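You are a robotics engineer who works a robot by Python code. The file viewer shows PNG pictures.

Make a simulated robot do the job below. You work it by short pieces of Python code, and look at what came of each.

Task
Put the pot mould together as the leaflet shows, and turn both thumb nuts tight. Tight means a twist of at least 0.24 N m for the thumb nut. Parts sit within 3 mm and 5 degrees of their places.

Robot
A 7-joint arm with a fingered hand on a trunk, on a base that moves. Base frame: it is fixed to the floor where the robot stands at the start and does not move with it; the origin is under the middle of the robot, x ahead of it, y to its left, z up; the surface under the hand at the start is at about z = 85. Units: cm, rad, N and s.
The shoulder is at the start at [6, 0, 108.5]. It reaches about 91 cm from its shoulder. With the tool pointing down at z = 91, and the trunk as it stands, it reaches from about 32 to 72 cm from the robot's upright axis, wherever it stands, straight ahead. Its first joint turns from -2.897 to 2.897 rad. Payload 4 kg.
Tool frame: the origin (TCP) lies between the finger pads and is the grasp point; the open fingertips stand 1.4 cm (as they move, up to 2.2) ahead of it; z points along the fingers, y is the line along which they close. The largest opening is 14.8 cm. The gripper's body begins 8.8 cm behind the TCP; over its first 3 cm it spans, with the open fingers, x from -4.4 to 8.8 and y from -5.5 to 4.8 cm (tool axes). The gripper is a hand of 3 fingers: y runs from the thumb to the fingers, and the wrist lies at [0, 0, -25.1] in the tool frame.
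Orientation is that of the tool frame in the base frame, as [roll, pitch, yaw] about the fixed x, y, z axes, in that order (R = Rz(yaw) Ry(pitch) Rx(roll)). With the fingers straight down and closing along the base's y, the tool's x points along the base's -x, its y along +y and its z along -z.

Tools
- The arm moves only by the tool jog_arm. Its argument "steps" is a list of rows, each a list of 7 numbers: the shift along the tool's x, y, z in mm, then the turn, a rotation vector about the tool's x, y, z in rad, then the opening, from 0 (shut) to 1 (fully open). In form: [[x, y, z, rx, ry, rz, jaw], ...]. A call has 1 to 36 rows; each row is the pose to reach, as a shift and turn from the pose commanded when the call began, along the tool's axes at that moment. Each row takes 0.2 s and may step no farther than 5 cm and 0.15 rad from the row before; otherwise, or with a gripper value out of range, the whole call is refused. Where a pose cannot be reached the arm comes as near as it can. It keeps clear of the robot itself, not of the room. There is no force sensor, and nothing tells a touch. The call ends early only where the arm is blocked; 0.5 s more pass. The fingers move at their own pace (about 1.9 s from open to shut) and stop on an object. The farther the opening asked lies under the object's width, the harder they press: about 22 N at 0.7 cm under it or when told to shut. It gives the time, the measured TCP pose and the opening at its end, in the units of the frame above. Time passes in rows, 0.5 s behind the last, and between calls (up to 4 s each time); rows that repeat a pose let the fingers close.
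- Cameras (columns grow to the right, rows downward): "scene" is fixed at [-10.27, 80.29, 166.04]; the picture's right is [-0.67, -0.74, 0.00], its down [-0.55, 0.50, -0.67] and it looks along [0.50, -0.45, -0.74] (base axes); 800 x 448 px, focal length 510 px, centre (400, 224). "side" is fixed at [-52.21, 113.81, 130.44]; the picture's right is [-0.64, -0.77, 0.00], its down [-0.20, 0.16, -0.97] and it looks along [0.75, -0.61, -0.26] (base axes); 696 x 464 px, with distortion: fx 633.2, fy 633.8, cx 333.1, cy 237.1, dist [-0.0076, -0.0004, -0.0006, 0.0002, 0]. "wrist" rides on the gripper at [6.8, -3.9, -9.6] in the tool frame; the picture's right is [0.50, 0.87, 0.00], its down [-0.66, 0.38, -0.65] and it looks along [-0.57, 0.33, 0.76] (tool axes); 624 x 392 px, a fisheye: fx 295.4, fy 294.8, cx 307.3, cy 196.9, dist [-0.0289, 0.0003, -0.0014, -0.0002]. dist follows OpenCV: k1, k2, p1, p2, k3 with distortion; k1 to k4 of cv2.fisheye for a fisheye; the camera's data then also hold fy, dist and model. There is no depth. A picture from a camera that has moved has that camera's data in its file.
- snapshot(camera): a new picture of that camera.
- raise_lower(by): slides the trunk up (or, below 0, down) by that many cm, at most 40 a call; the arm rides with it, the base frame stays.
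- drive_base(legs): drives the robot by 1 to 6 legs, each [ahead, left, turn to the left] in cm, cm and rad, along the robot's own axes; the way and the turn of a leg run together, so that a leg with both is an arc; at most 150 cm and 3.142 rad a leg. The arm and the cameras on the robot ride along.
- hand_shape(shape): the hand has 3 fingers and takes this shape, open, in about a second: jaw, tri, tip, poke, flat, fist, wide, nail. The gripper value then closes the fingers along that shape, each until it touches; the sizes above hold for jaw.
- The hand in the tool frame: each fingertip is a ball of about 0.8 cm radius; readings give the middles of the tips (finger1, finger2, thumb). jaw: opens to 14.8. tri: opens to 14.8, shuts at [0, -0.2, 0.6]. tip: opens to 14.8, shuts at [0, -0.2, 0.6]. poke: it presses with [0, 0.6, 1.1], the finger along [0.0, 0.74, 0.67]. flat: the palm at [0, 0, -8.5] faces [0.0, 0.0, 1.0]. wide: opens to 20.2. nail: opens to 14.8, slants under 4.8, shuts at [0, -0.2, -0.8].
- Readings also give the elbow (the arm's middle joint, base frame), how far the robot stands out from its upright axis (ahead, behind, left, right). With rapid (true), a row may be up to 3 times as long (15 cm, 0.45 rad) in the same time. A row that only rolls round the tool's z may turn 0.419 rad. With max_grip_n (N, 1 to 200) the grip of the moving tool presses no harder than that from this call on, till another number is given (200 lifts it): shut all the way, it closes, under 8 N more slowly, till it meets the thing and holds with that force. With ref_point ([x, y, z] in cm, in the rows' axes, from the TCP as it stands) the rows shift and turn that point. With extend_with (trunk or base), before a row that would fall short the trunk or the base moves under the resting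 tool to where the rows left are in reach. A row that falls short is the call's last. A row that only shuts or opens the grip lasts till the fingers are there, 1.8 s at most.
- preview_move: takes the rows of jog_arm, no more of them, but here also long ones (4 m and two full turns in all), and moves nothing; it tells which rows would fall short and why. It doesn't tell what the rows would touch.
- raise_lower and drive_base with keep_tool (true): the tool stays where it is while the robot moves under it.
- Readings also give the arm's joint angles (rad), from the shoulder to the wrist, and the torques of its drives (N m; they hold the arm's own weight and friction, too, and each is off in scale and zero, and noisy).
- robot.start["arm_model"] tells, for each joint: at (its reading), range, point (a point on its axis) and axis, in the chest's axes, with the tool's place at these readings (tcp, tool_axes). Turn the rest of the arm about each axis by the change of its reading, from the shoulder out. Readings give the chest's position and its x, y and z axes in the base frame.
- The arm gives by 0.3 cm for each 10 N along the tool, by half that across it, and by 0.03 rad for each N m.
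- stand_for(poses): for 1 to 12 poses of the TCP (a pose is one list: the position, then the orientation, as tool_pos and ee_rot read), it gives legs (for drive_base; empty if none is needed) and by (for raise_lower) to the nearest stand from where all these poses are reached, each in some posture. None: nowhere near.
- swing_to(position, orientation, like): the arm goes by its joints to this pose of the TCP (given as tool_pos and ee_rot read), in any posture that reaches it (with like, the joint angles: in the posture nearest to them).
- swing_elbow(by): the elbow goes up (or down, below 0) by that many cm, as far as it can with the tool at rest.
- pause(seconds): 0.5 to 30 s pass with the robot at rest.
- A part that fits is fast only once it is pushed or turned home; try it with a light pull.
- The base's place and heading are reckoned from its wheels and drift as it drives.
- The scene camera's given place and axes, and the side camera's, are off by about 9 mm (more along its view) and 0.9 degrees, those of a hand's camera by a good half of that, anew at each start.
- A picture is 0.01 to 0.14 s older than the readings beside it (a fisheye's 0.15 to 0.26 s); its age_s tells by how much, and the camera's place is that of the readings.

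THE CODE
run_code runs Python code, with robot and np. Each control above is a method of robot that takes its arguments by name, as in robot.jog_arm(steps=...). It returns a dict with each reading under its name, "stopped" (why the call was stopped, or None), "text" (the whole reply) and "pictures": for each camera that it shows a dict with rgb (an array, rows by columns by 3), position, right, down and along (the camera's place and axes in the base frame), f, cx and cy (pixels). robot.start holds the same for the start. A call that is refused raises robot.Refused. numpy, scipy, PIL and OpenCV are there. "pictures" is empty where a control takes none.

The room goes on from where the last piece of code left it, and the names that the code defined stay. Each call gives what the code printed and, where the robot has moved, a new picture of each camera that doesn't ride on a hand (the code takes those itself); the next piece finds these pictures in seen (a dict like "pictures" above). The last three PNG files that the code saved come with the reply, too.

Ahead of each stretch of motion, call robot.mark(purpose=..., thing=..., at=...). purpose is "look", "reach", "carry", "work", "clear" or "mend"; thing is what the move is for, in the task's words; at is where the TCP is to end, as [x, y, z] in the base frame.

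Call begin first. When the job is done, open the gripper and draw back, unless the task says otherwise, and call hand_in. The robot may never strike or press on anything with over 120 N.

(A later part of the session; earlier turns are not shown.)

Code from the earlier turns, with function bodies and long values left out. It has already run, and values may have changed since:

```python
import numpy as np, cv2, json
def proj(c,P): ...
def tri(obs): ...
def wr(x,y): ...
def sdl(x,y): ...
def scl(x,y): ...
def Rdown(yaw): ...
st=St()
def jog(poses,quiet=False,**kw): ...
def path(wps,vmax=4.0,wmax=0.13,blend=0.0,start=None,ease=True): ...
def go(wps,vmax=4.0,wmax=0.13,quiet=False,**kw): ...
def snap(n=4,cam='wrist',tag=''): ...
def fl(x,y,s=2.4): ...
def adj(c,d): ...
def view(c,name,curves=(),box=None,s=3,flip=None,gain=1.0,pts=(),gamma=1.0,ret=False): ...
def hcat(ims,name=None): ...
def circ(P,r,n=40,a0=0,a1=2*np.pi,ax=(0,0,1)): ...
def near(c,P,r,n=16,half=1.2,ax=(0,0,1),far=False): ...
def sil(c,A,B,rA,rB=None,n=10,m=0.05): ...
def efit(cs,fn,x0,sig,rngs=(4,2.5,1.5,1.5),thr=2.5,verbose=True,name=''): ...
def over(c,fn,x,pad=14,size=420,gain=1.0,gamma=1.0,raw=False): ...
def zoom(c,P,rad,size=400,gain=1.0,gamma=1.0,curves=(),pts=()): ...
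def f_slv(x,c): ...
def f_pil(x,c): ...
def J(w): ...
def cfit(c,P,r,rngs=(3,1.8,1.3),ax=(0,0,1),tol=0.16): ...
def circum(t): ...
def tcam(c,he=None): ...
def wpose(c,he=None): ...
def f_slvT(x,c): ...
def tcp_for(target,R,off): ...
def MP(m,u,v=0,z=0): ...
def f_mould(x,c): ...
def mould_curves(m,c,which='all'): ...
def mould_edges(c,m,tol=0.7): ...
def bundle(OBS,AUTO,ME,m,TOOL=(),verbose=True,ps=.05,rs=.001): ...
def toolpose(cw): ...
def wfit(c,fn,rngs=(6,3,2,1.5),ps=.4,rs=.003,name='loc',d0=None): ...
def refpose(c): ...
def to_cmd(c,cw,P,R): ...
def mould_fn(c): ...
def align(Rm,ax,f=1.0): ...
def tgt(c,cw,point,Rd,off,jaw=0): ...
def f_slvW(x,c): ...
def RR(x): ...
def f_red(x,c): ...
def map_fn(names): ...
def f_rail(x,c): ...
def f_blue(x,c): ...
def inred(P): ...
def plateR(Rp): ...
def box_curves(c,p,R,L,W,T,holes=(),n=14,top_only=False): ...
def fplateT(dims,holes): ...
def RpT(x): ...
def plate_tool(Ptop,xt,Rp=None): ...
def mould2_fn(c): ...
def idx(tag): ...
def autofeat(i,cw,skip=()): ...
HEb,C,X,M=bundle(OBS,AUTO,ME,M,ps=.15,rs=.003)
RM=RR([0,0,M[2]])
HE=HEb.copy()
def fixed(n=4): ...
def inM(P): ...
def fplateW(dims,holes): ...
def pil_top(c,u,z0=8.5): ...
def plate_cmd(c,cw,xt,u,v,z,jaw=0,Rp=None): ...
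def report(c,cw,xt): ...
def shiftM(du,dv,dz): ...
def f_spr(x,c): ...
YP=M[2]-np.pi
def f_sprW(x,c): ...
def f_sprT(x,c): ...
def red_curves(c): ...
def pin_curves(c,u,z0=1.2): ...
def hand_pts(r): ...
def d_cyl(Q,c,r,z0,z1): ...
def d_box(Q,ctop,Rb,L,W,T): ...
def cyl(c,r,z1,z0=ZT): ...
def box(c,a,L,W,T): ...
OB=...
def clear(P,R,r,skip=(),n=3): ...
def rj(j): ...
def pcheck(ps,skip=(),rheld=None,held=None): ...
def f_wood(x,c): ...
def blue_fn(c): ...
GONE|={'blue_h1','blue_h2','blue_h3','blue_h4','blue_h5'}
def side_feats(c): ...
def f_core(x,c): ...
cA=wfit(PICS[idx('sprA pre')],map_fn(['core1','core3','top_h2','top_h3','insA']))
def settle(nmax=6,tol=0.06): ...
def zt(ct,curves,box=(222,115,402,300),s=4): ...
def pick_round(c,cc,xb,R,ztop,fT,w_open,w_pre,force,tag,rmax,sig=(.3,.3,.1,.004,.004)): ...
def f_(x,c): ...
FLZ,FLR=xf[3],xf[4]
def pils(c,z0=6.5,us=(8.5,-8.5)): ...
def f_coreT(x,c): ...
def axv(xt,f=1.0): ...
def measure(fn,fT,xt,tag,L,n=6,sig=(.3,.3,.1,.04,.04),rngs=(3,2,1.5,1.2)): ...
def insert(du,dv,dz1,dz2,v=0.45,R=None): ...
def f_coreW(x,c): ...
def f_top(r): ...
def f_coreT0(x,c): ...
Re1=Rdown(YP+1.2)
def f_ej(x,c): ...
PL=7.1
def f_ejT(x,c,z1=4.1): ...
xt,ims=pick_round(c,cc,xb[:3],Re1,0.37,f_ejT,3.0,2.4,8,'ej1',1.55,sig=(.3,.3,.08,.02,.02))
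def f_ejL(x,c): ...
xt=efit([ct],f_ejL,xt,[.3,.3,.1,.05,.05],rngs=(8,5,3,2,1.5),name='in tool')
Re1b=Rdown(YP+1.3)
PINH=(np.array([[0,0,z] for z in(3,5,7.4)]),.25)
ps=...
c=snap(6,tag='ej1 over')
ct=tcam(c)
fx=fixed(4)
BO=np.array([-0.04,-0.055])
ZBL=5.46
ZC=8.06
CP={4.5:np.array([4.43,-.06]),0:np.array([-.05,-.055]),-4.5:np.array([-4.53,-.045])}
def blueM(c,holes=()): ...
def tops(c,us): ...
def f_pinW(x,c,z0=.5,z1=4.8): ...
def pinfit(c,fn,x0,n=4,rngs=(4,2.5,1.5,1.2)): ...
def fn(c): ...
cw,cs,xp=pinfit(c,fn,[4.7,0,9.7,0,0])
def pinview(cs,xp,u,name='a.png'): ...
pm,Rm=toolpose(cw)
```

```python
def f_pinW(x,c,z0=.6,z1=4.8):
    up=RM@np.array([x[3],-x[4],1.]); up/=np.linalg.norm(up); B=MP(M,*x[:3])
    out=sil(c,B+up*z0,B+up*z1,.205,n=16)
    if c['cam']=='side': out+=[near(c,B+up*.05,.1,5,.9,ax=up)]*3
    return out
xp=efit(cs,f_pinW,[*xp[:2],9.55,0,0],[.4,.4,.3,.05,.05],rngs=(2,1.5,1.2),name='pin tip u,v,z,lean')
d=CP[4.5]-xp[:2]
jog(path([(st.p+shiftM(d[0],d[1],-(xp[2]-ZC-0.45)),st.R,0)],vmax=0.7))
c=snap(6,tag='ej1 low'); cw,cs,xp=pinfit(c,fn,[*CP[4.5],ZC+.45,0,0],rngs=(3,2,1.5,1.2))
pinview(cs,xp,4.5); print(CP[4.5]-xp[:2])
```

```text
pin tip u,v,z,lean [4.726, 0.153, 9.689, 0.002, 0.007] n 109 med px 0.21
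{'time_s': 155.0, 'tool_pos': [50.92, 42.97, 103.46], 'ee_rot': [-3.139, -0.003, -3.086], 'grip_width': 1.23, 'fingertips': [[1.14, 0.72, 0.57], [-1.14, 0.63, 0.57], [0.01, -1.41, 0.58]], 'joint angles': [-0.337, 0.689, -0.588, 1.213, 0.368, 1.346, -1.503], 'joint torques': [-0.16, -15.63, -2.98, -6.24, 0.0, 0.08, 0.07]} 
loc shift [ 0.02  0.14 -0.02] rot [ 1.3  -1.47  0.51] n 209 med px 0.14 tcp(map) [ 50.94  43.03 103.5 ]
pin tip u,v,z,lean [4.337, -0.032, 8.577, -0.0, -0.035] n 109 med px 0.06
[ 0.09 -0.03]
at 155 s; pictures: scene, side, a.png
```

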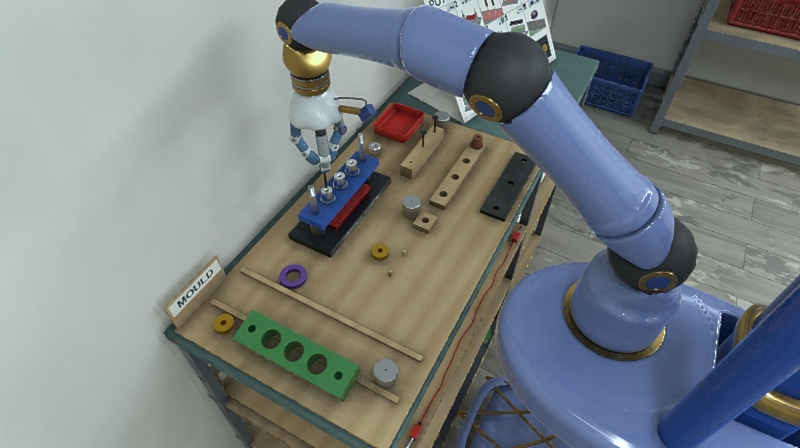

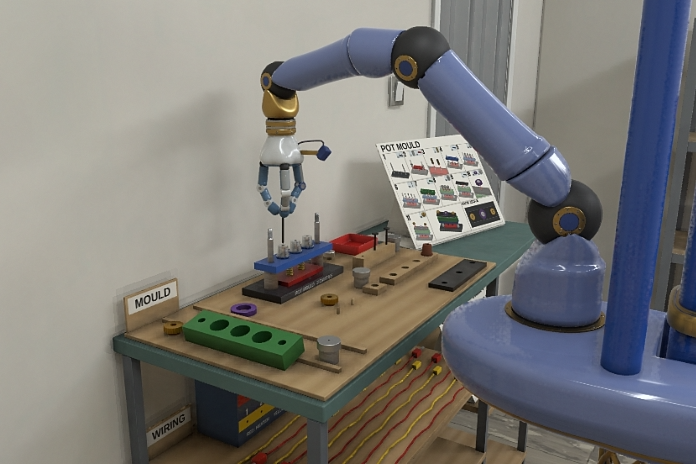

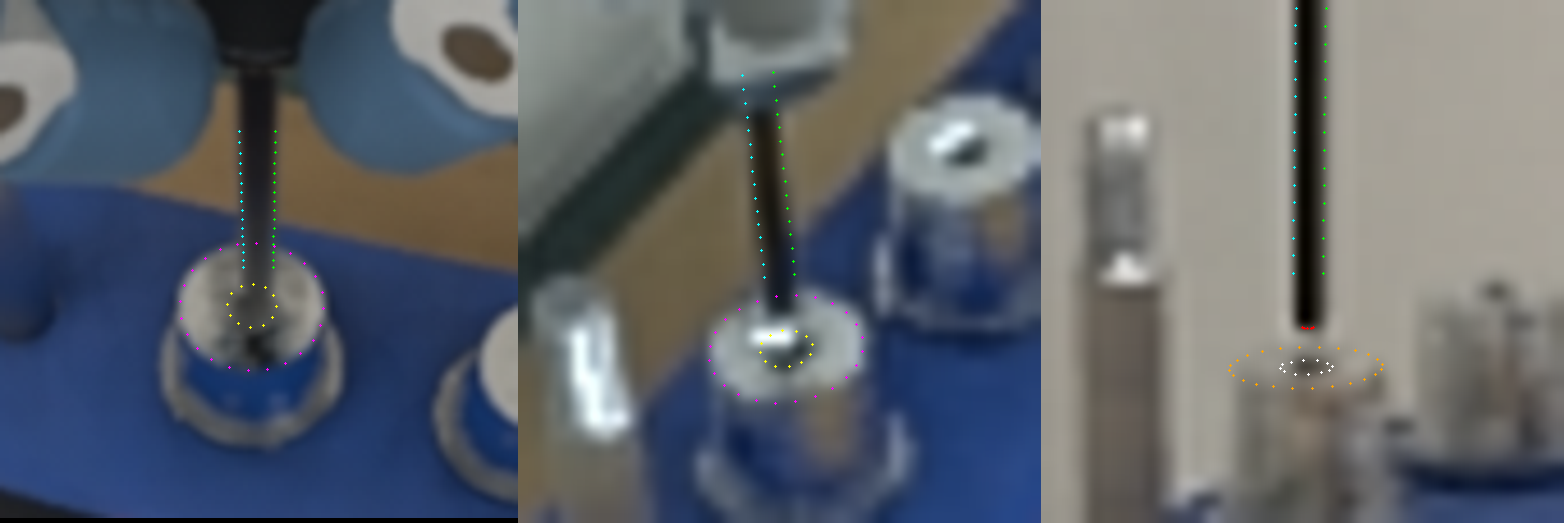

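```python
def head_px(c):
    ct=tcam(c); x=efit([ct],lambda x,c:[near(c,x[:3],.76,10,0.7)],[0,0,.6],[.01,.01,.5],rngs=(6,3,1.5),verbose=False); return x[2]
h0=head_px(c)
insert(0.06,-0.01,0.2,1.7,v=0.5)
c=snap(4,tag='ej1 in'); print('head',h0,head_px(c)); cw,cs,xp=pinfit(c,fn,[*CP[4.5],ZC,0,0],n=2,rngs=(3,2,1.5,1.2)); pinview(cs,xp,4.5)
```

```text
{'time_s': 156.2, 'tool_pos': [50.77, 43.04, 101.83], 'ee_rot': [-3.138, -0.003, -3.086], 'grip_width': 1.26, 'fingertips': [[1.14, 0.72, 0.57], [-1.27, 0.73, 0.62], [-0.03, -1.3, 0.49]], 'joint angles': [-0.34, 0.696, -0.579, 1.253, 0.372, 1.299, -1.508], 'joint torques': [-0.14, -16.13, -2.88, -5.71, 0.02, -0.01, 0.02]} 
head 0.7174042137529683 0.689510983599831
loc shift [ 0.05 -0.01  0.02] rot [ 1.25 -0.99 -0.46] n 190 med px 0.11 tcp(map) [ 50.83  43.03 101.8 ]
pin tip u,v,z,lean [4.352, -0.178, 7.944, 0.004, -0.012] n 106 med px 0.14
at 156 s; pictures: scene, side, a.png
```

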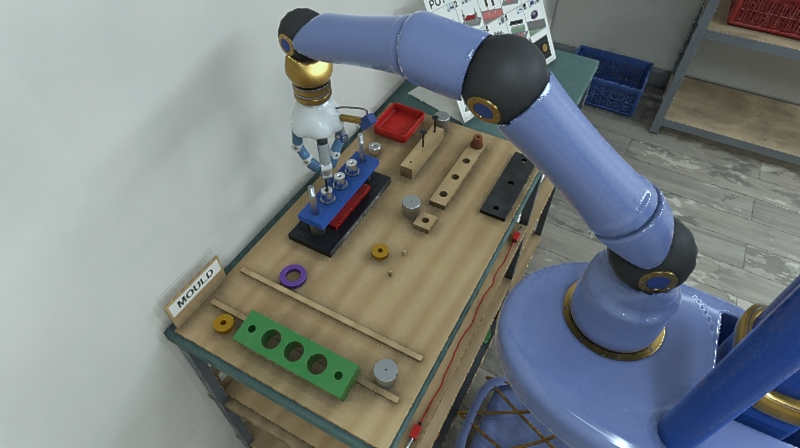

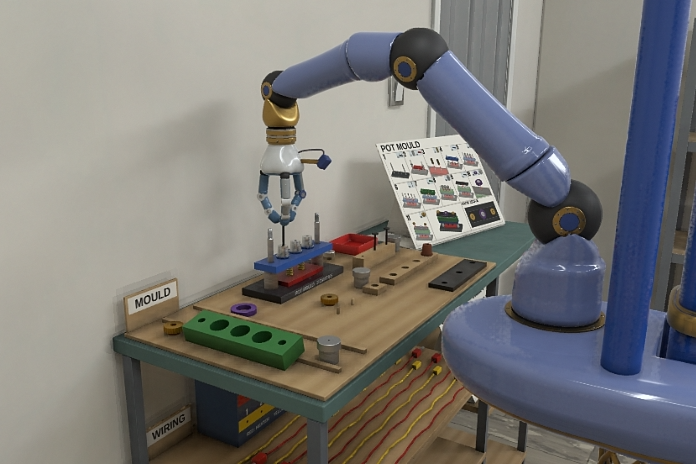

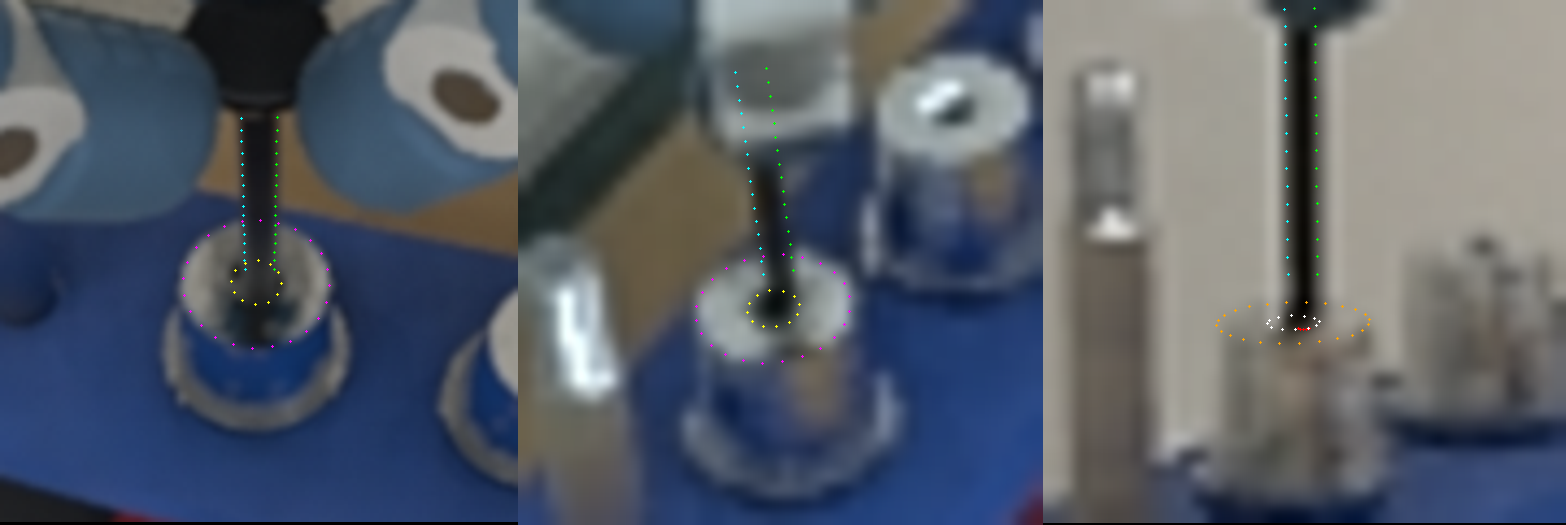

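```python
pm,Rm=toolpose(cw)
def feed(du,dv,pm):
    dz=pm[2]-M[3]-9.9
    p1=st.p+shiftM(du,dv,-0.7)
    return jog([(p1,st.R,0)]+path([(p1+[0,0,-(dz-.7)],st.R,0)],vmax=1.0,start=(p1,st.R,0),ease=False))
feed(0.06,0.1,pm)
c=snap(3,tag='ej1 down'); print('head',head_px(c))
i1=zt(tcam(c),[],(212,130,412,310),3.5)
Re2=Rdown(YP+0.85)
p0=st.p.copy(); R0=st.R.copy(); s0=(p0,R0,J(2.8))
ps1=[s0,s0]+path([(p0+[0,0,2.0],R0,J(3.0))],vmax=2,start=s0,ease=False)
ps2=path([(MP(M,2,-4,12.5),R0,J(3.0)),(MP(M,-4,-10.5,12),Rdown(YP+1.1),J(3.0)),(MP(M,-18,-9.5,11),Re2,J(3.0)),(X['ej2']+[0,0,3.6],Re2,J(3.0))],start=ps1[-1],vmax=3.8)
assert pcheck(ps1+ps2,skip=('cL','bluM'))>0.3
robot.mark(purpose='clear',thing='first ejector pin',at=[float(v) for v in ps1[-1][0]]); jog(ps1,quiet=True)
robot.mark(purpose='reach',thing='second ejector pin',at=[float(v) for v in X['ej2']+[0,0,.45]]); jog(ps2)
c=snap(6,tag='ej2 pre'); cc=adj(c,HE)
def f_ejW(x,c): return f_ej([*x[:3],.76,.205,.26],c)
xb=efit([cc],f_ejW,X['ej2']+[0,-.1,.08],[.4,.4,.06],rngs=(6,4,2,1.5),name='ej2 now')
hcat([i1,over(cc,f_ejW,xb,pad=25,size=500)],'a.png')
fx=fixed(3); hcat([zoom(q,MP(M,2,0,6),7,700) for q in fx],'b.png')
```

```text
{'time_s': 157.7, 'tool_pos': [51.01, 43.15, 97.19], 'ee_rot': [-3.138, -0.001, -3.086], 'grip_width': 1.25, 'fingertips': [[1.07, 0.7, 0.53], [-1.27, 0.73, 0.62], [-0.03, -1.3, 0.49]], 'joint angles': [-0.351, 0.747, -0.583, 1.323, 0.412, 1.194, -1.538], 'joint torques': [-0.03, -16.17, -3.17, -5.55, -0.04, 0.05, 0.02]} 
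head 0.5497699695551267
clearance [(0.9, 'cM'), (1.43, 'pilL'), (2.44, 'ej2'), (3.91, 'ej3'), (4.22, 'pilR')]
{'time_s': 162.0, 'tool_pos': [53.24, 14.97, 96.4], 'ee_rot': [-3.137, 0.001, 2.746], 'grip_width': 3.17, 'fingertips': [[2.06, 1.19, 0.65], [-2.06, 1.1, 0.59], [0.01, -2.36, 0.56]], 'joint angles': [0.106, 0.778, -0.691, 1.349, 0.496, 1.19, -1.665], 'joint torques': [-0.09, -16.27, -3.61, -5.33, 0.06, 0.01, 0.01]} 
Traceback (most recent call last):
  File "code13", line 38, in efit
    E=[[edges(c,proj(c,cv),rng,thr) for cv in fn(x,c)] for c in cs]
                                              ~~^^^^^
  File "code76", line 18, in f_ejW
    def f_ejW(x,c): return f_ej([*x[:3],.76,.205,.26],c)
                           ~~~~^^^^^^^^^^^^^^^^^^^^^^^^^
  File "code68", line 15, in f_ej
    return [near(c,T,x[3],16,1.5,far=True),near(c,T+[0,0,-x[5]],x[3],12,1.1)]+sil(c,T+[0,0,-4.2],T+[0,0,-2.0],x[4],n=10)
                                           ~~~~^^^^^^^^^^^^^^^^^^^^^^^^^^^^^
  File "code13", line 8, in near
    d=c['position']-np.asarray(P); a=np.arctan2(d[1],d[0])+(np.pi if far else 0)
      ~~~~~~~~~~~~~^~~~~~~~~~~~~~
ValueError: operands could not be broadcast together with shapes (3,) (6,)
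at 162 s; pictures: scene, side
```

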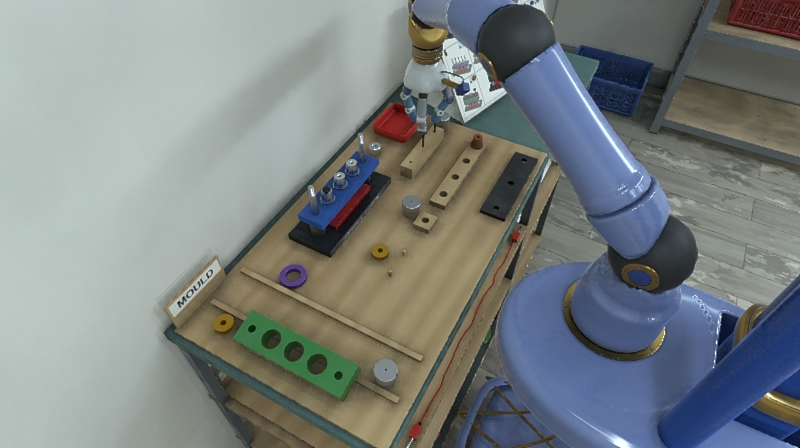

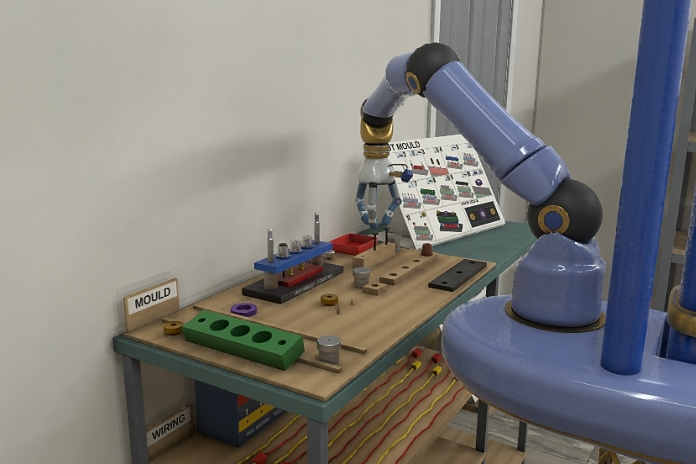

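```python
def f_ejW(x,c): return f_ej(np.array([*x[:3],.76,.205,.26]),c)
xb=efit([cc],f_ejW,X['ej2']+[0,-.1,.08],[.4,.4,.06],rngs=(6,4,2,1.5),name='ej2 now')
hcat([i1,over(cc,f_ejW,xb,pad=25,size=500)],'a.png')
fx=fixed(3); hcat([zoom(q,MP(M,2,0,6),7,700) for q in fx],'b.png')
```

```text
ej2 now [53.259, 14.819, 93.002] n 48 med px 0.18
at 162 s; pictures: a.png, b.png
```

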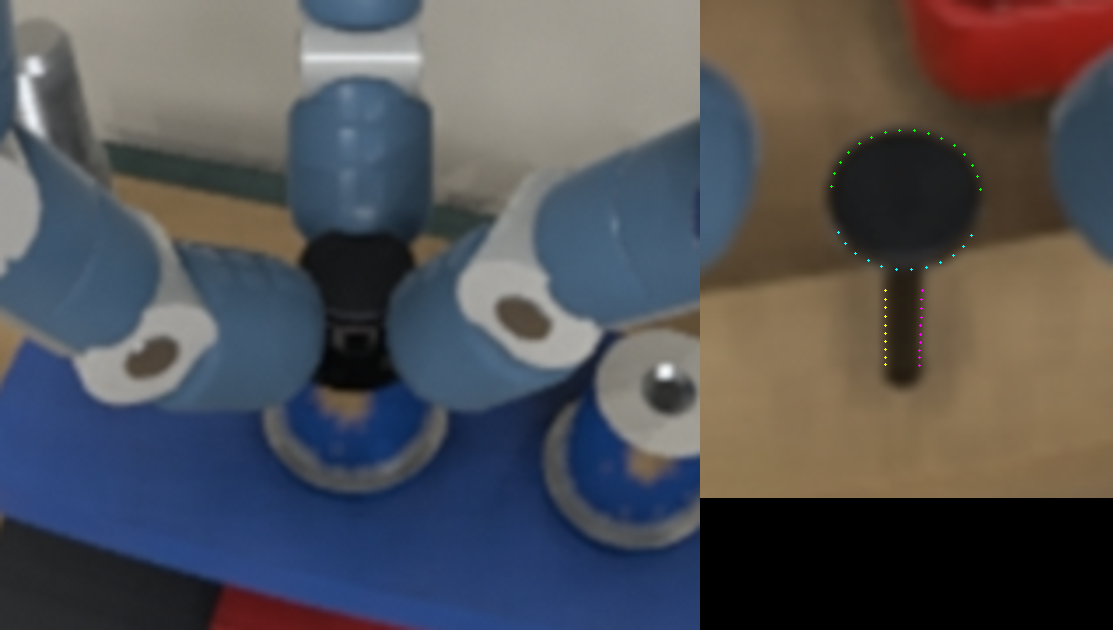

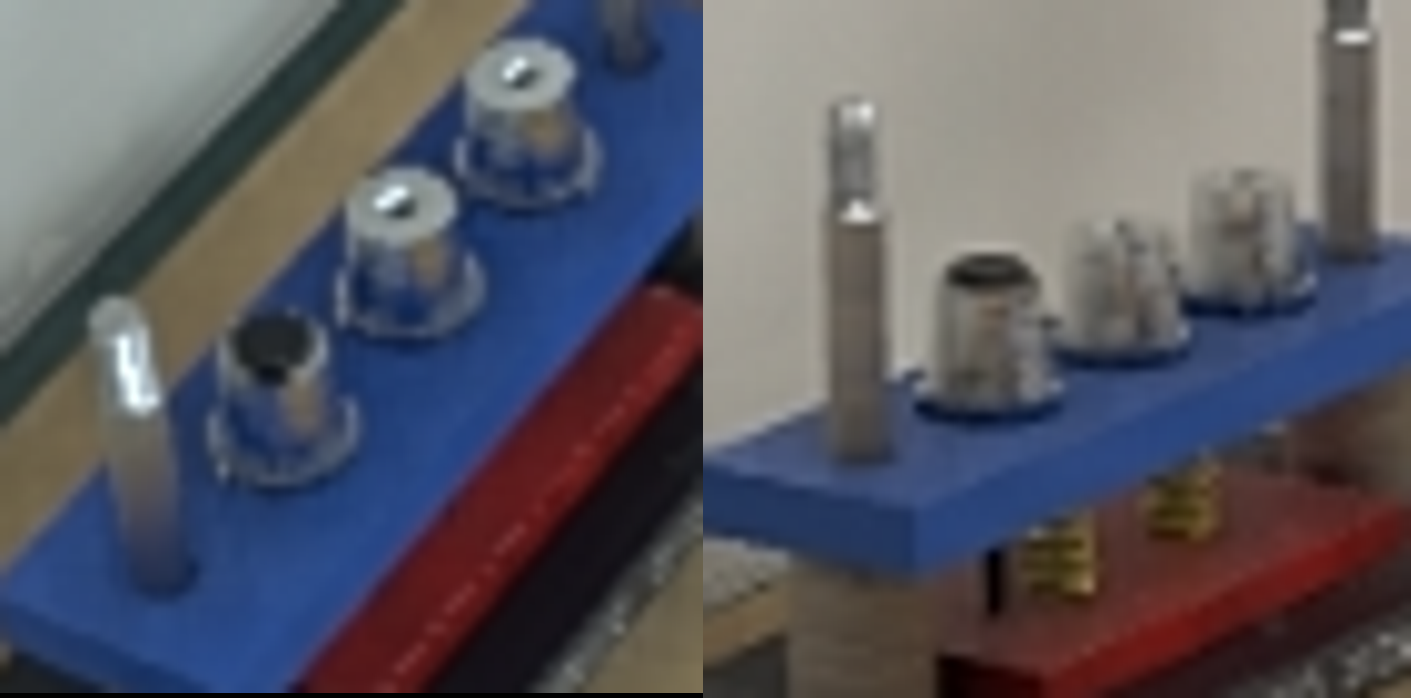

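```python
CC=np.array([0.02,0.06])
def pin_fetch(c,cc,xb,R,tag,key,u,Rp,via):
    xt,ims=pick_round(c,cc,xb[:3],R,0.37,f_ejT,3.0,2.4,8,tag,1.55,sig=(.3,.3,.08,.02,.02))
    hcat(ims,'b.png')
    assert 1.0<st.last['grip_width']<1.7
    robot.mark(purpose='carry',thing=tag,at=[float(v) for v in MP(M,u,0,9.9)])
    OB.pop(key); GONE.add(key)
    p0=st.p.copy()
    ps=path([(p0+[0,0,3.4],R,0)],vmax=0.9,ease=False)
    ps+=path([(p0+[0,0,6.5],R,0)]+[(MP(M,*q),Rp,0) for q in via]+[(MP(M,u-.15,-.1,17.2),Rp,0)],vmax=3.0,start=ps[-1])
    assert pcheck(ps,rheld=1.35,held=PINH,skip=('erack','board'))>0.8
    jog(ps)
    c=snap(6,tag=tag+' over'); cw,cs,xp=pinfit(c,fn,[u,0,9.6,0,0],rngs=(4,2.5,1.5,1.2))
    return c,cw,cs,xp
Re2b=Rdown(YP+0.78)
def fn(c): return blueM(c)+pils(c)+tops(c,(0,-4.5))
c,cw,cs,xp=pin_fetch(c,cc,xb,Re2,'second ejector pin','ej2',-4.5,Re2b,[(-13,-7,16),(-6,-4,17.4)])
pinview(cs,xp,-4.5); print(CP[-4.5]-xp[:2])
```

```text
in tool [0.069, 0.14, 0.306, 0.001, 0.0] n 46 med px 0.12
{'time_s': 165.3, 'tool_pos': [53.2, 14.81, 93.42], 'ee_rot': [-3.137, 0.002, 2.746], 'grip_width': 1.27, 'fingertips': [[1.11, 0.53, 0.5], [-1.11, 0.64, 0.5], [-0.05, -1.34, 0.48]], 'joint angles': [0.101, 0.817, -0.688, 1.388, 0.532, 1.124, -1.689], 'joint torques': [0.05, -15.81, -3.87, -5.27, 0.02, 0.04, 0.06]} 
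in tool [0.101, -0.114, 0.243, 0.012, 0.015] n 39 med px 0.15
clearance [(1.5, 'cR'), (2.82, 'pilR'), (3.12, 'ej3'), (3.69, 'cM'), (4.15, 'bluM')]
{'time_s': 168.7, 'tool_pos': [53.87, 34.52, 104.52], 'ee_rot': [-3.14, 0.0, 2.681], 'grip_width': 1.26, 'fingertips': [[1.23, 0.66, 0.43], [-1.13, 0.65, 0.6], [-0.05, -1.34, 0.48]], 'joint angles': [-0.232, 0.737, -0.731, 1.159, 0.471, 1.408, -1.199], 'joint torques': [-0.31, -16.1, -3.59, -5.43, 0.09, -0.01, 0.02]} 
loc shift [ 0.03  0.03 -0.08] rot [-0.11 -0.56  1.03] n 181 med px 0.11 tcp(map) [ 53.88  34.62 104.47]
pin tip u,v,z,lean [-4.523, -0.18, 9.505, -0.013, -0.0] n 111 med px 0.21
[-0.01  0.13]
at 169 s; pictures: scene, side, b.png, a.png
```

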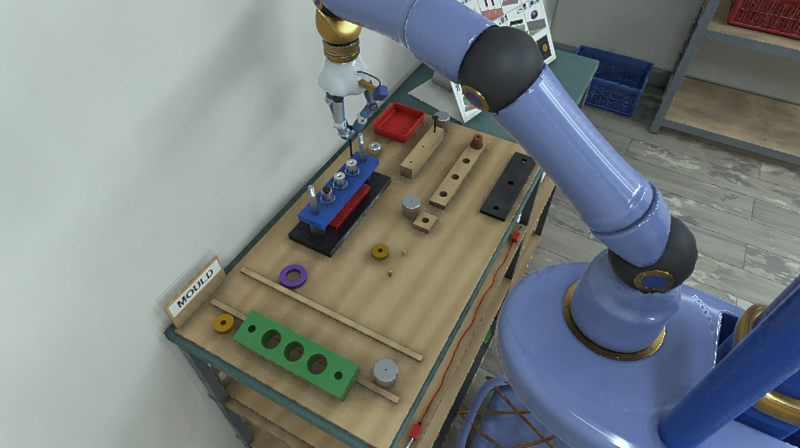

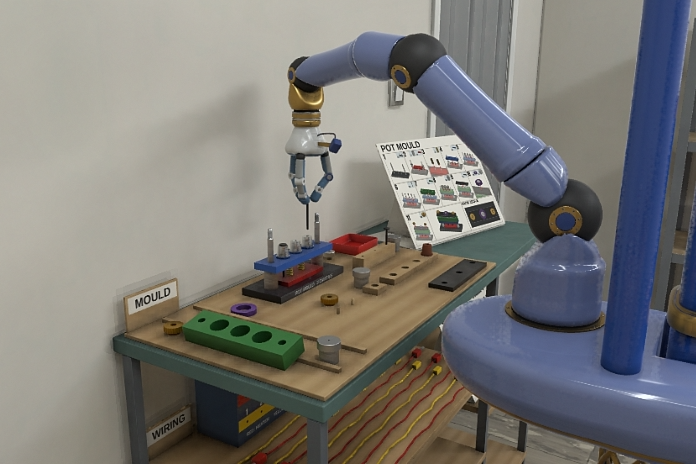

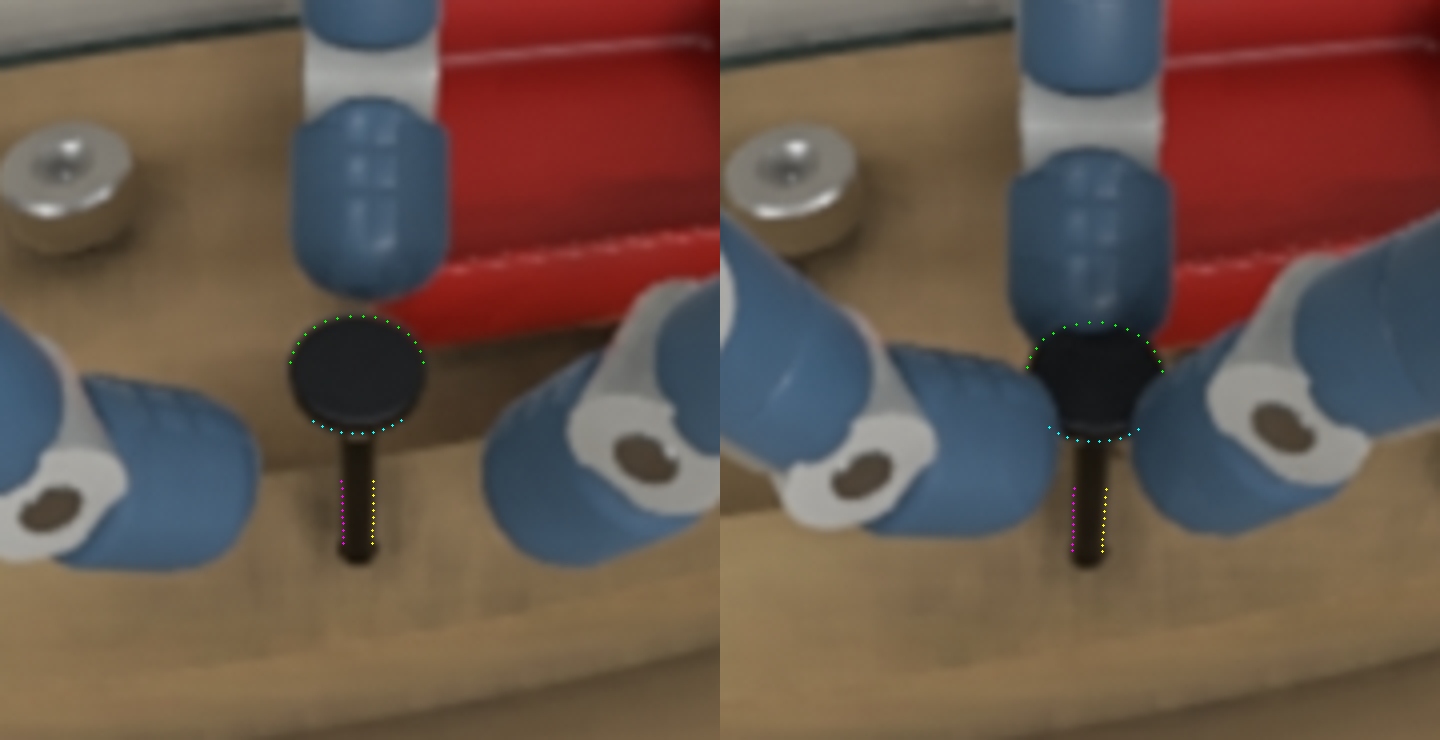

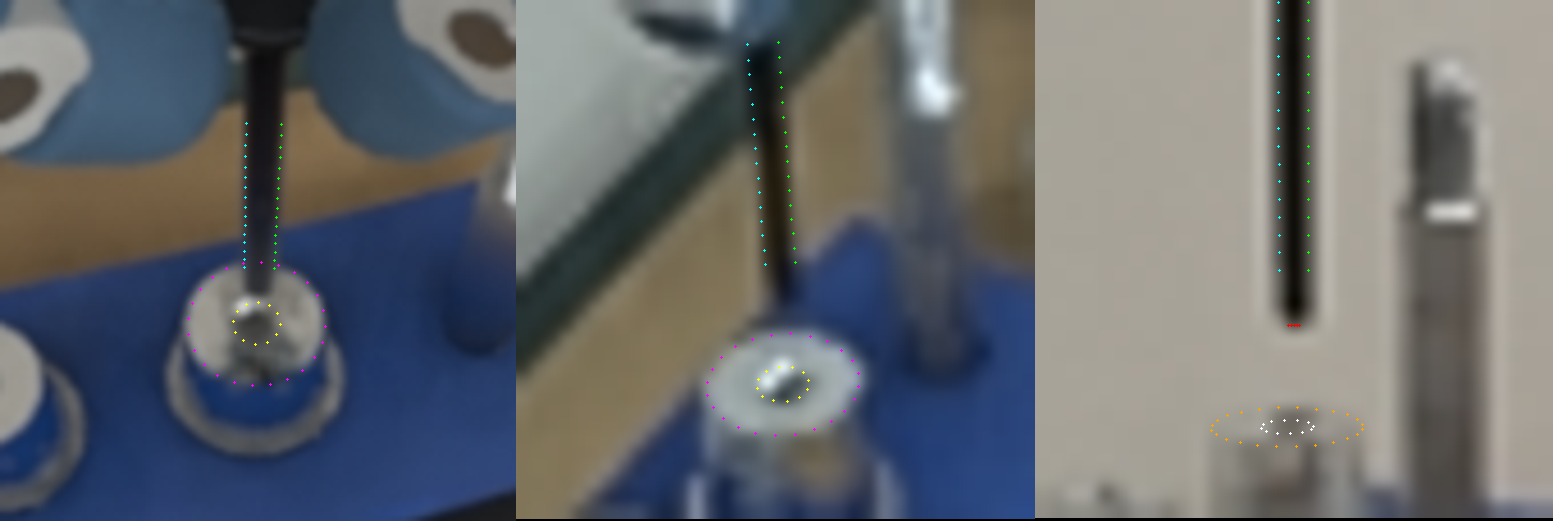

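```python
def pin_enter(u,xp,tag):
    d=CP[u]-xp[:2]
    jog(path([(st.p+shiftM(d[0],d[1],-(xp[2]-ZC-0.45)),st.R,0)],vmax=0.7),quiet=True)
    c=snap(5,tag=tag+' low'); cw,cs,xp=pinfit(c,fn,[*CP[u],ZC+.45,0,0],rngs=(3,2,1.5,1.2)); d=CP[u]-xp[:2]; print('off',d)
    pinview(cs,xp,u,'b.png')
    assert np.linalg.norm(d)<0.25
    h0=head_px(c); insert(d[0]*.8,d[1]*.8,0.15,1.7,v=0.5)
    c=snap(3,tag=tag+' in'); h1=head_px(c); print('head',h0,h1); cw,cs,xp=pinfit(c,fn,[*CP[u],ZC,0,0],n=2,rngs=(3,2,1.5,1.2)); pinview(cs,xp,u)
    d=CP[u]-xp[:2]; assert abs(h1-h0)<0.15 and np.linalg.norm(d)<0.22 and np.abs(xp[3:]).max()<0.06
    feed(d[0]*.7,d[1]*.7,toolpose(cw)[0])
pin_enter(-4.5,xp,'ej2')
c=snap(2,tag='ej2 down'); zt(tcam(c),[],(212,130,412,310),3.5).save('c.png')
```

```text
loc shift [0.06 0.07 0.01] rot [ 1.72 -1.61  1.39] n 183 med px 0.11 tcp(map) [ 53.96  34.57 103.49]
pin tip u,v,z,lean [-4.616, -0.034, 8.61, -0.003, -0.026] n 111 med px 0.12
off [ 0.09 -0.01]
{'time_s': 171.2, 'tool_pos': [54.0, 34.65, 101.83], 'ee_rot': [-3.14, 0.0, 2.681], 'grip_width': 1.26, 'fingertips': [[1.15, 0.6, 0.44], [-1.13, 0.7, 0.59], [-0.05, -1.34, 0.48]], 'joint angles': [-0.234, 0.756, -0.714, 1.211, 0.48, 1.34, -1.21], 'joint torques': [-0.08, -15.69, -3.37, -5.57, 0.06, -0.04, 0.06]} 
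head 0.48892201640086236 0.6256932115612763
loc shift [ 0.1   0.04 -0.02] rot [ 2.31 -3.37 -0.67] n 181 med px 0.10 tcp(map) [ 53.98  34.64 101.85]
pin tip u,v,z,lean [-4.593, 0.024, 7.828, -0.0, -0.016] n 111 med px 0.10
{'time_s': 172.6, 'tool_pos': [54.0, 34.69, 97.38], 'ee_rot': [-3.14, 0.0, 2.681], 'grip_width': 1.26, 'fingertips': [[1.15, 0.6, 0.44], [-1.13, 0.7, 0.59], [-0.05, -1.34, 0.48]], 'joint angles': [-0.251, 0.799, -0.717, 1.29, 0.522, 1.239, -1.243], 'joint torques': [-0.48, -16.44, -3.86, -5.26, -0.03, 0.01, 0.04]}
at 173 s; pictures: scene, side, b.png, a.png, c.png
```

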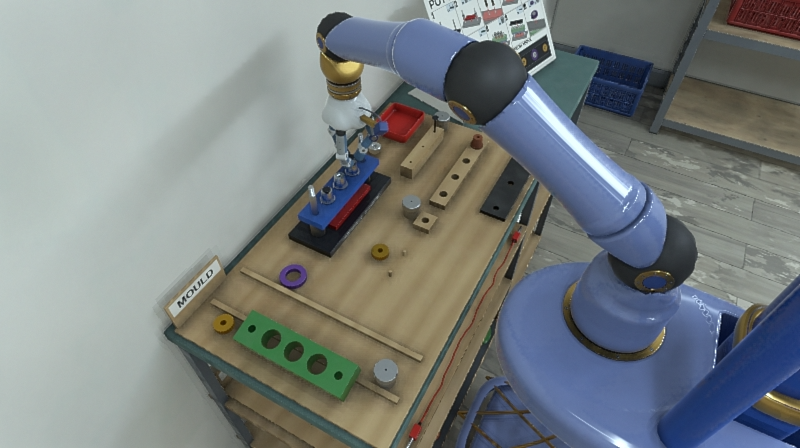

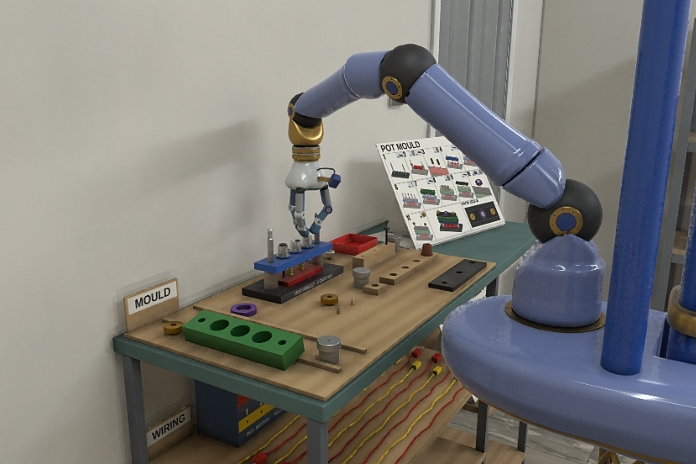

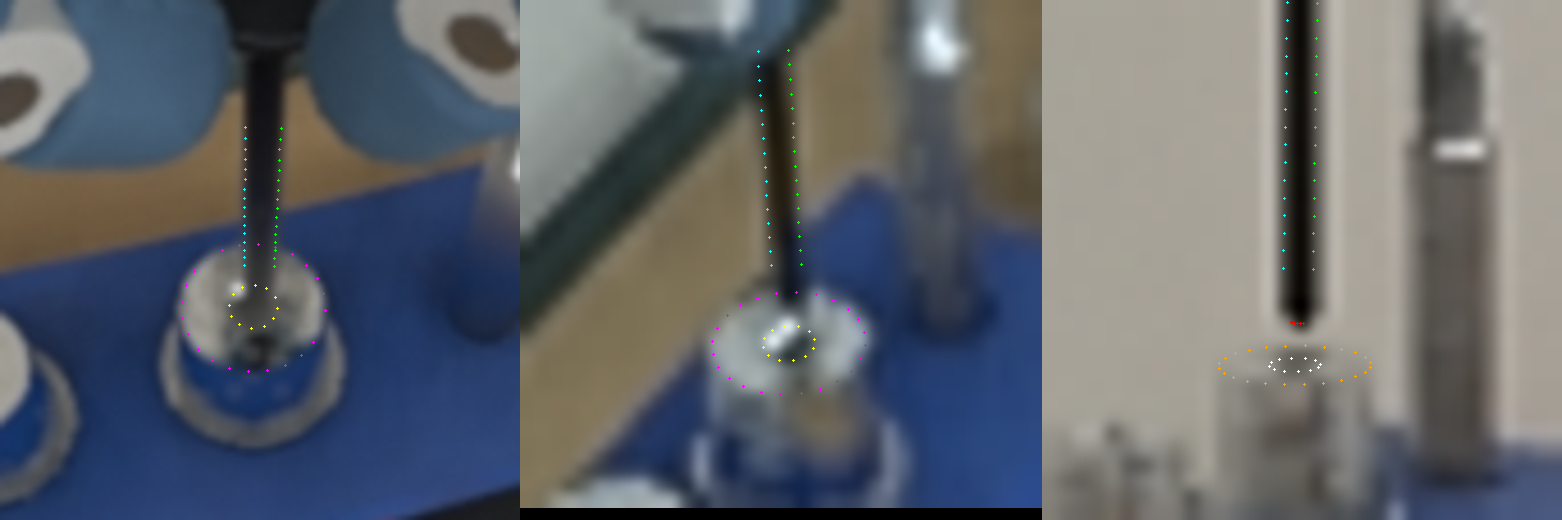

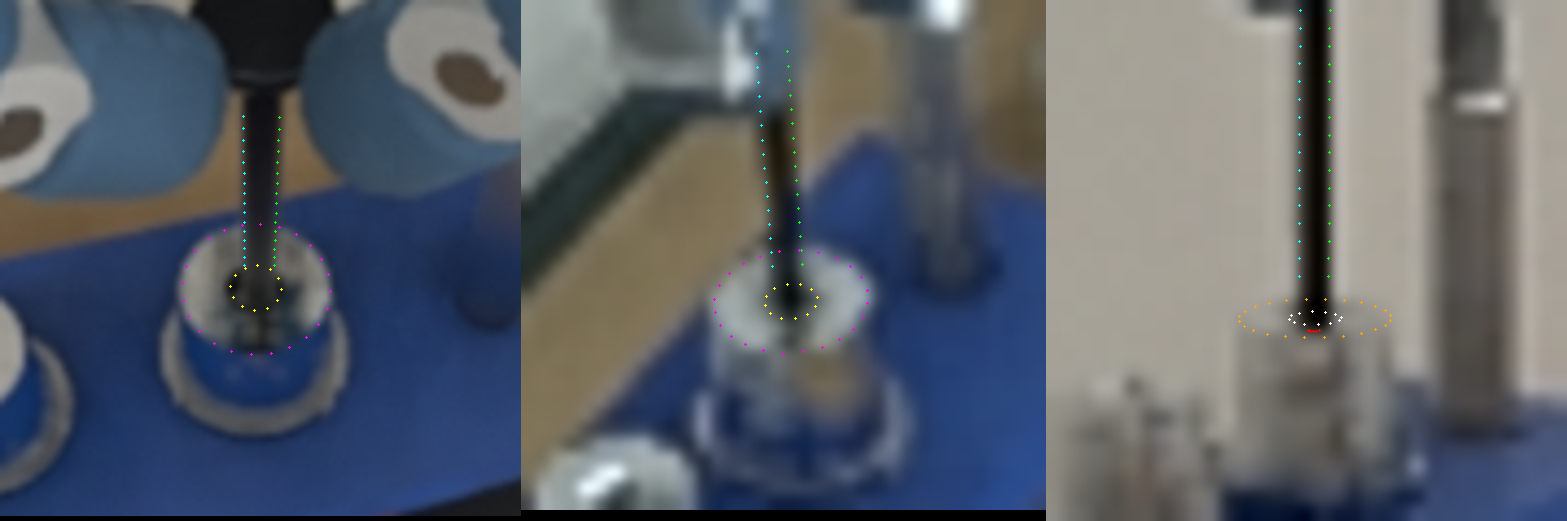

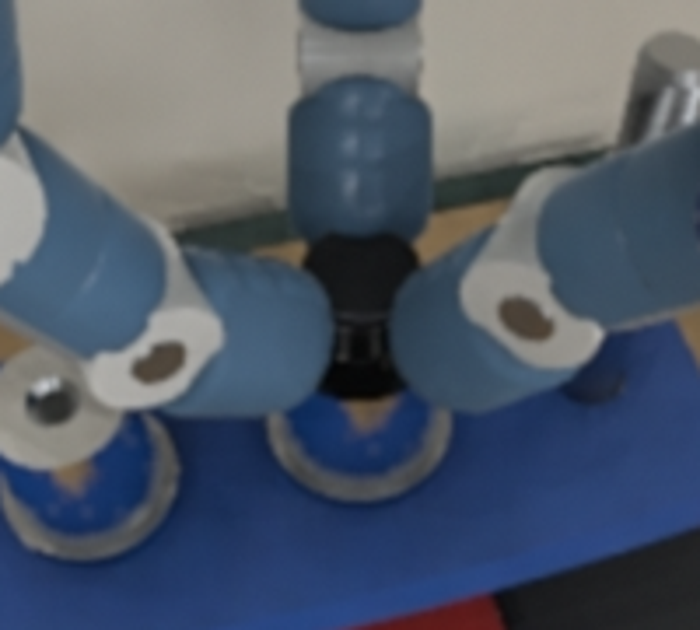

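```python
LBL=tri([(C['S'],scl(432,992)),(C['D'],sdl(398,920)),(C[3],fl(1290,823)),(cA,fl(930,322))]); LTL=tri([(C['D'],sdl(108,167)),(C[2],fl(1324,272)),(C[0],wr(384,680))]); LBR=tri([(C['S'],scl(1170,462)),(C['D'],sdl(1016,724)),(cA,fl(1418,314))])
print(LBL,LTL,LBR,inM(LBL[0]),inM(LTL[0]))
e1_=LBR[0]-LBL[0]; Lw=np.linalg.norm(e1_); e1_/=Lw; e2_=LTL[0]-LBL[0]; e2_-=e1_*(e2_@e1_); Lh=np.linalg.norm(e2_); e2_/=Lh
OB['leaflet']=box(LBL[0]+e1_*Lw/2+e2_*Lh/2,np.stack([e1_,e2_,np.cross(e1_,e2_)],1),Lw,Lh,1.0)
Re3=Rdown(YP+1.05)
p0=st.p.copy(); R0=st.R.copy(); s0=(p0,R0,J(2.8))
ps1=[s0,s0]+path([(p0+[0,0,2.0],R0,J(3.0))],vmax=2,start=s0,ease=False)
ps2=path([(MP(M,-3.5,-4,12.5),R0,J(3.0)),(MP(M,-6,-9.5,12),R0,J(3.0)),(MP(M,-24,-8.5,11),Re3,J(3.0)),(X['ej3']+[0,-.1,3.6],Re3,J(3.0))],start=ps1[-1],vmax=3.8)
assert pcheck(ps1+ps2,skip=('cR','bluM'))>0.3
robot.mark(purpose='clear',thing='second ejector pin',at=[float(v) for v in ps1[-1][0]]); jog(ps1,quiet=True)
robot.mark(purpose='reach',thing='third ejector pin',at=[float(v) for v in X['ej3']+[0,0,.45]]); jog(ps2)
c=snap(6,tag='ej3 pre'); cc=adj(c,HE)
xb=efit([cc],f_ejW,X['ej3']+[0,-.15,.08],[.4,.4,.06],rngs=(6,4,2,1.5),name='ej3 now')
assert np.linalg.norm(xb-X['ej3'])<0.5
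def fn(c): return blueM(c)+pils(c)+tops(c,(0,))+[near(c,MP(M,*CP[u],ZC-FLZ),FLR,12,1.2) for u in(4.5,-4.5)]
c,cw,cs,xp=pin_fetch(c,cc,xb,Re3,'third ejector pin','ej3',0,Re3,[(-13,-7.5,16),(-2.5,-4.5,17.4)])
pinview(cs,xp,0); print(CP[0]-xp[:2])
```

```text
(array([55.77, -2.09, 84.91]), [0.03, 0.27, 0.1, 0.15]) (array([ 70.14,  -0.77, 111.11]), [0.47, 0.42, 0.84]) (array([ 58.25, -43.84,  85.52]), [0.04, 0.14, 0.12]) [-39.95 -10.1   -2.45] [-43.32   3.92  23.75]
clearance [(1.04, 'cM'), (1.23, 'pilR'), (2.46, 'ej3'), (4.1, 'cL'), (4.61, 'spR')]
{'time_s': 177.1, 'tool_pos': [55.23, 9.11, 96.64], 'ee_rot': [3.138, -0.003, 2.95], 'grip_width': 2.98, 'fingertips': [[2.04, 1.17, 0.58], [-2.05, 1.1, 0.66], [0.04, -2.3, 0.56]], 'joint angles': [0.283, 0.86, -0.634, 1.157, 0.489, 1.272, -1.915], 'joint torques': [-0.49, -17.34, -3.68, -5.51, 0.03, 0.0, 0.01]} 
ej3 now [55.222, 9.275, 93.049] n 47 med px 0.14
in tool [0.223, 0.082, 0.352, 0.011, -0.013] n 46 med px 0.08
{'time_s': 179.9, 'tool_pos': [55.2, 9.24, 93.33], 'ee_rot': [3.14, -0.001, 2.95], 'grip_width': 1.11, 'fingertips': [[0.71, 0.47, 0.44], [-0.58, 0.41, 0.36], [0.04, -0.84, 0.38]], 'joint angles': [0.265, 0.899, -0.648, 1.206, 0.531, 1.201, -1.943], 'joint torques': [0.17, -17.29, -3.85, -5.4, 0.0, 0.02, 0.06]} 
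in tool [-0.036, 0.049, 0.251, 0.019, -0.011] n 46 med px 0.13
clearance [(1.5, 'cM'), (3.08, 'cR'), (3.33, 'insC'), (3.69, 'cL'), (4.15, 'bluM')]
{'time_s': 183.8, 'tool_pos': [52.5, 38.86, 104.35], 'ee_rot': [-3.141, -0.002, 2.948], 'grip_width': 0.99, 'fingertips': [[0.71, 0.47, 0.44], [-0.62, 0.39, 0.39], [0.04, -0.84, 0.38]], 'joint angles': [-0.283, 0.702, -0.651, 1.185, 0.408, 1.382, -1.354], 'joint torques': [-0.26, -15.89, -2.8, -5.7, 0.08, 0.02, 0.05]} 
loc shift [-0.05 -0.03  0.04] rot [-2.61 -1.09 -0.78] n 190 med px 0.14 tcp(map) [ 52.4   38.83 104.49]
pin tip u,v,z,lean [-0.112, -0.564, 9.609, 0.062, 0.003] n 74 med px 0.19
[0.06 0.51]
at 184 s; pictures: scene, side, b.png, a.png
```

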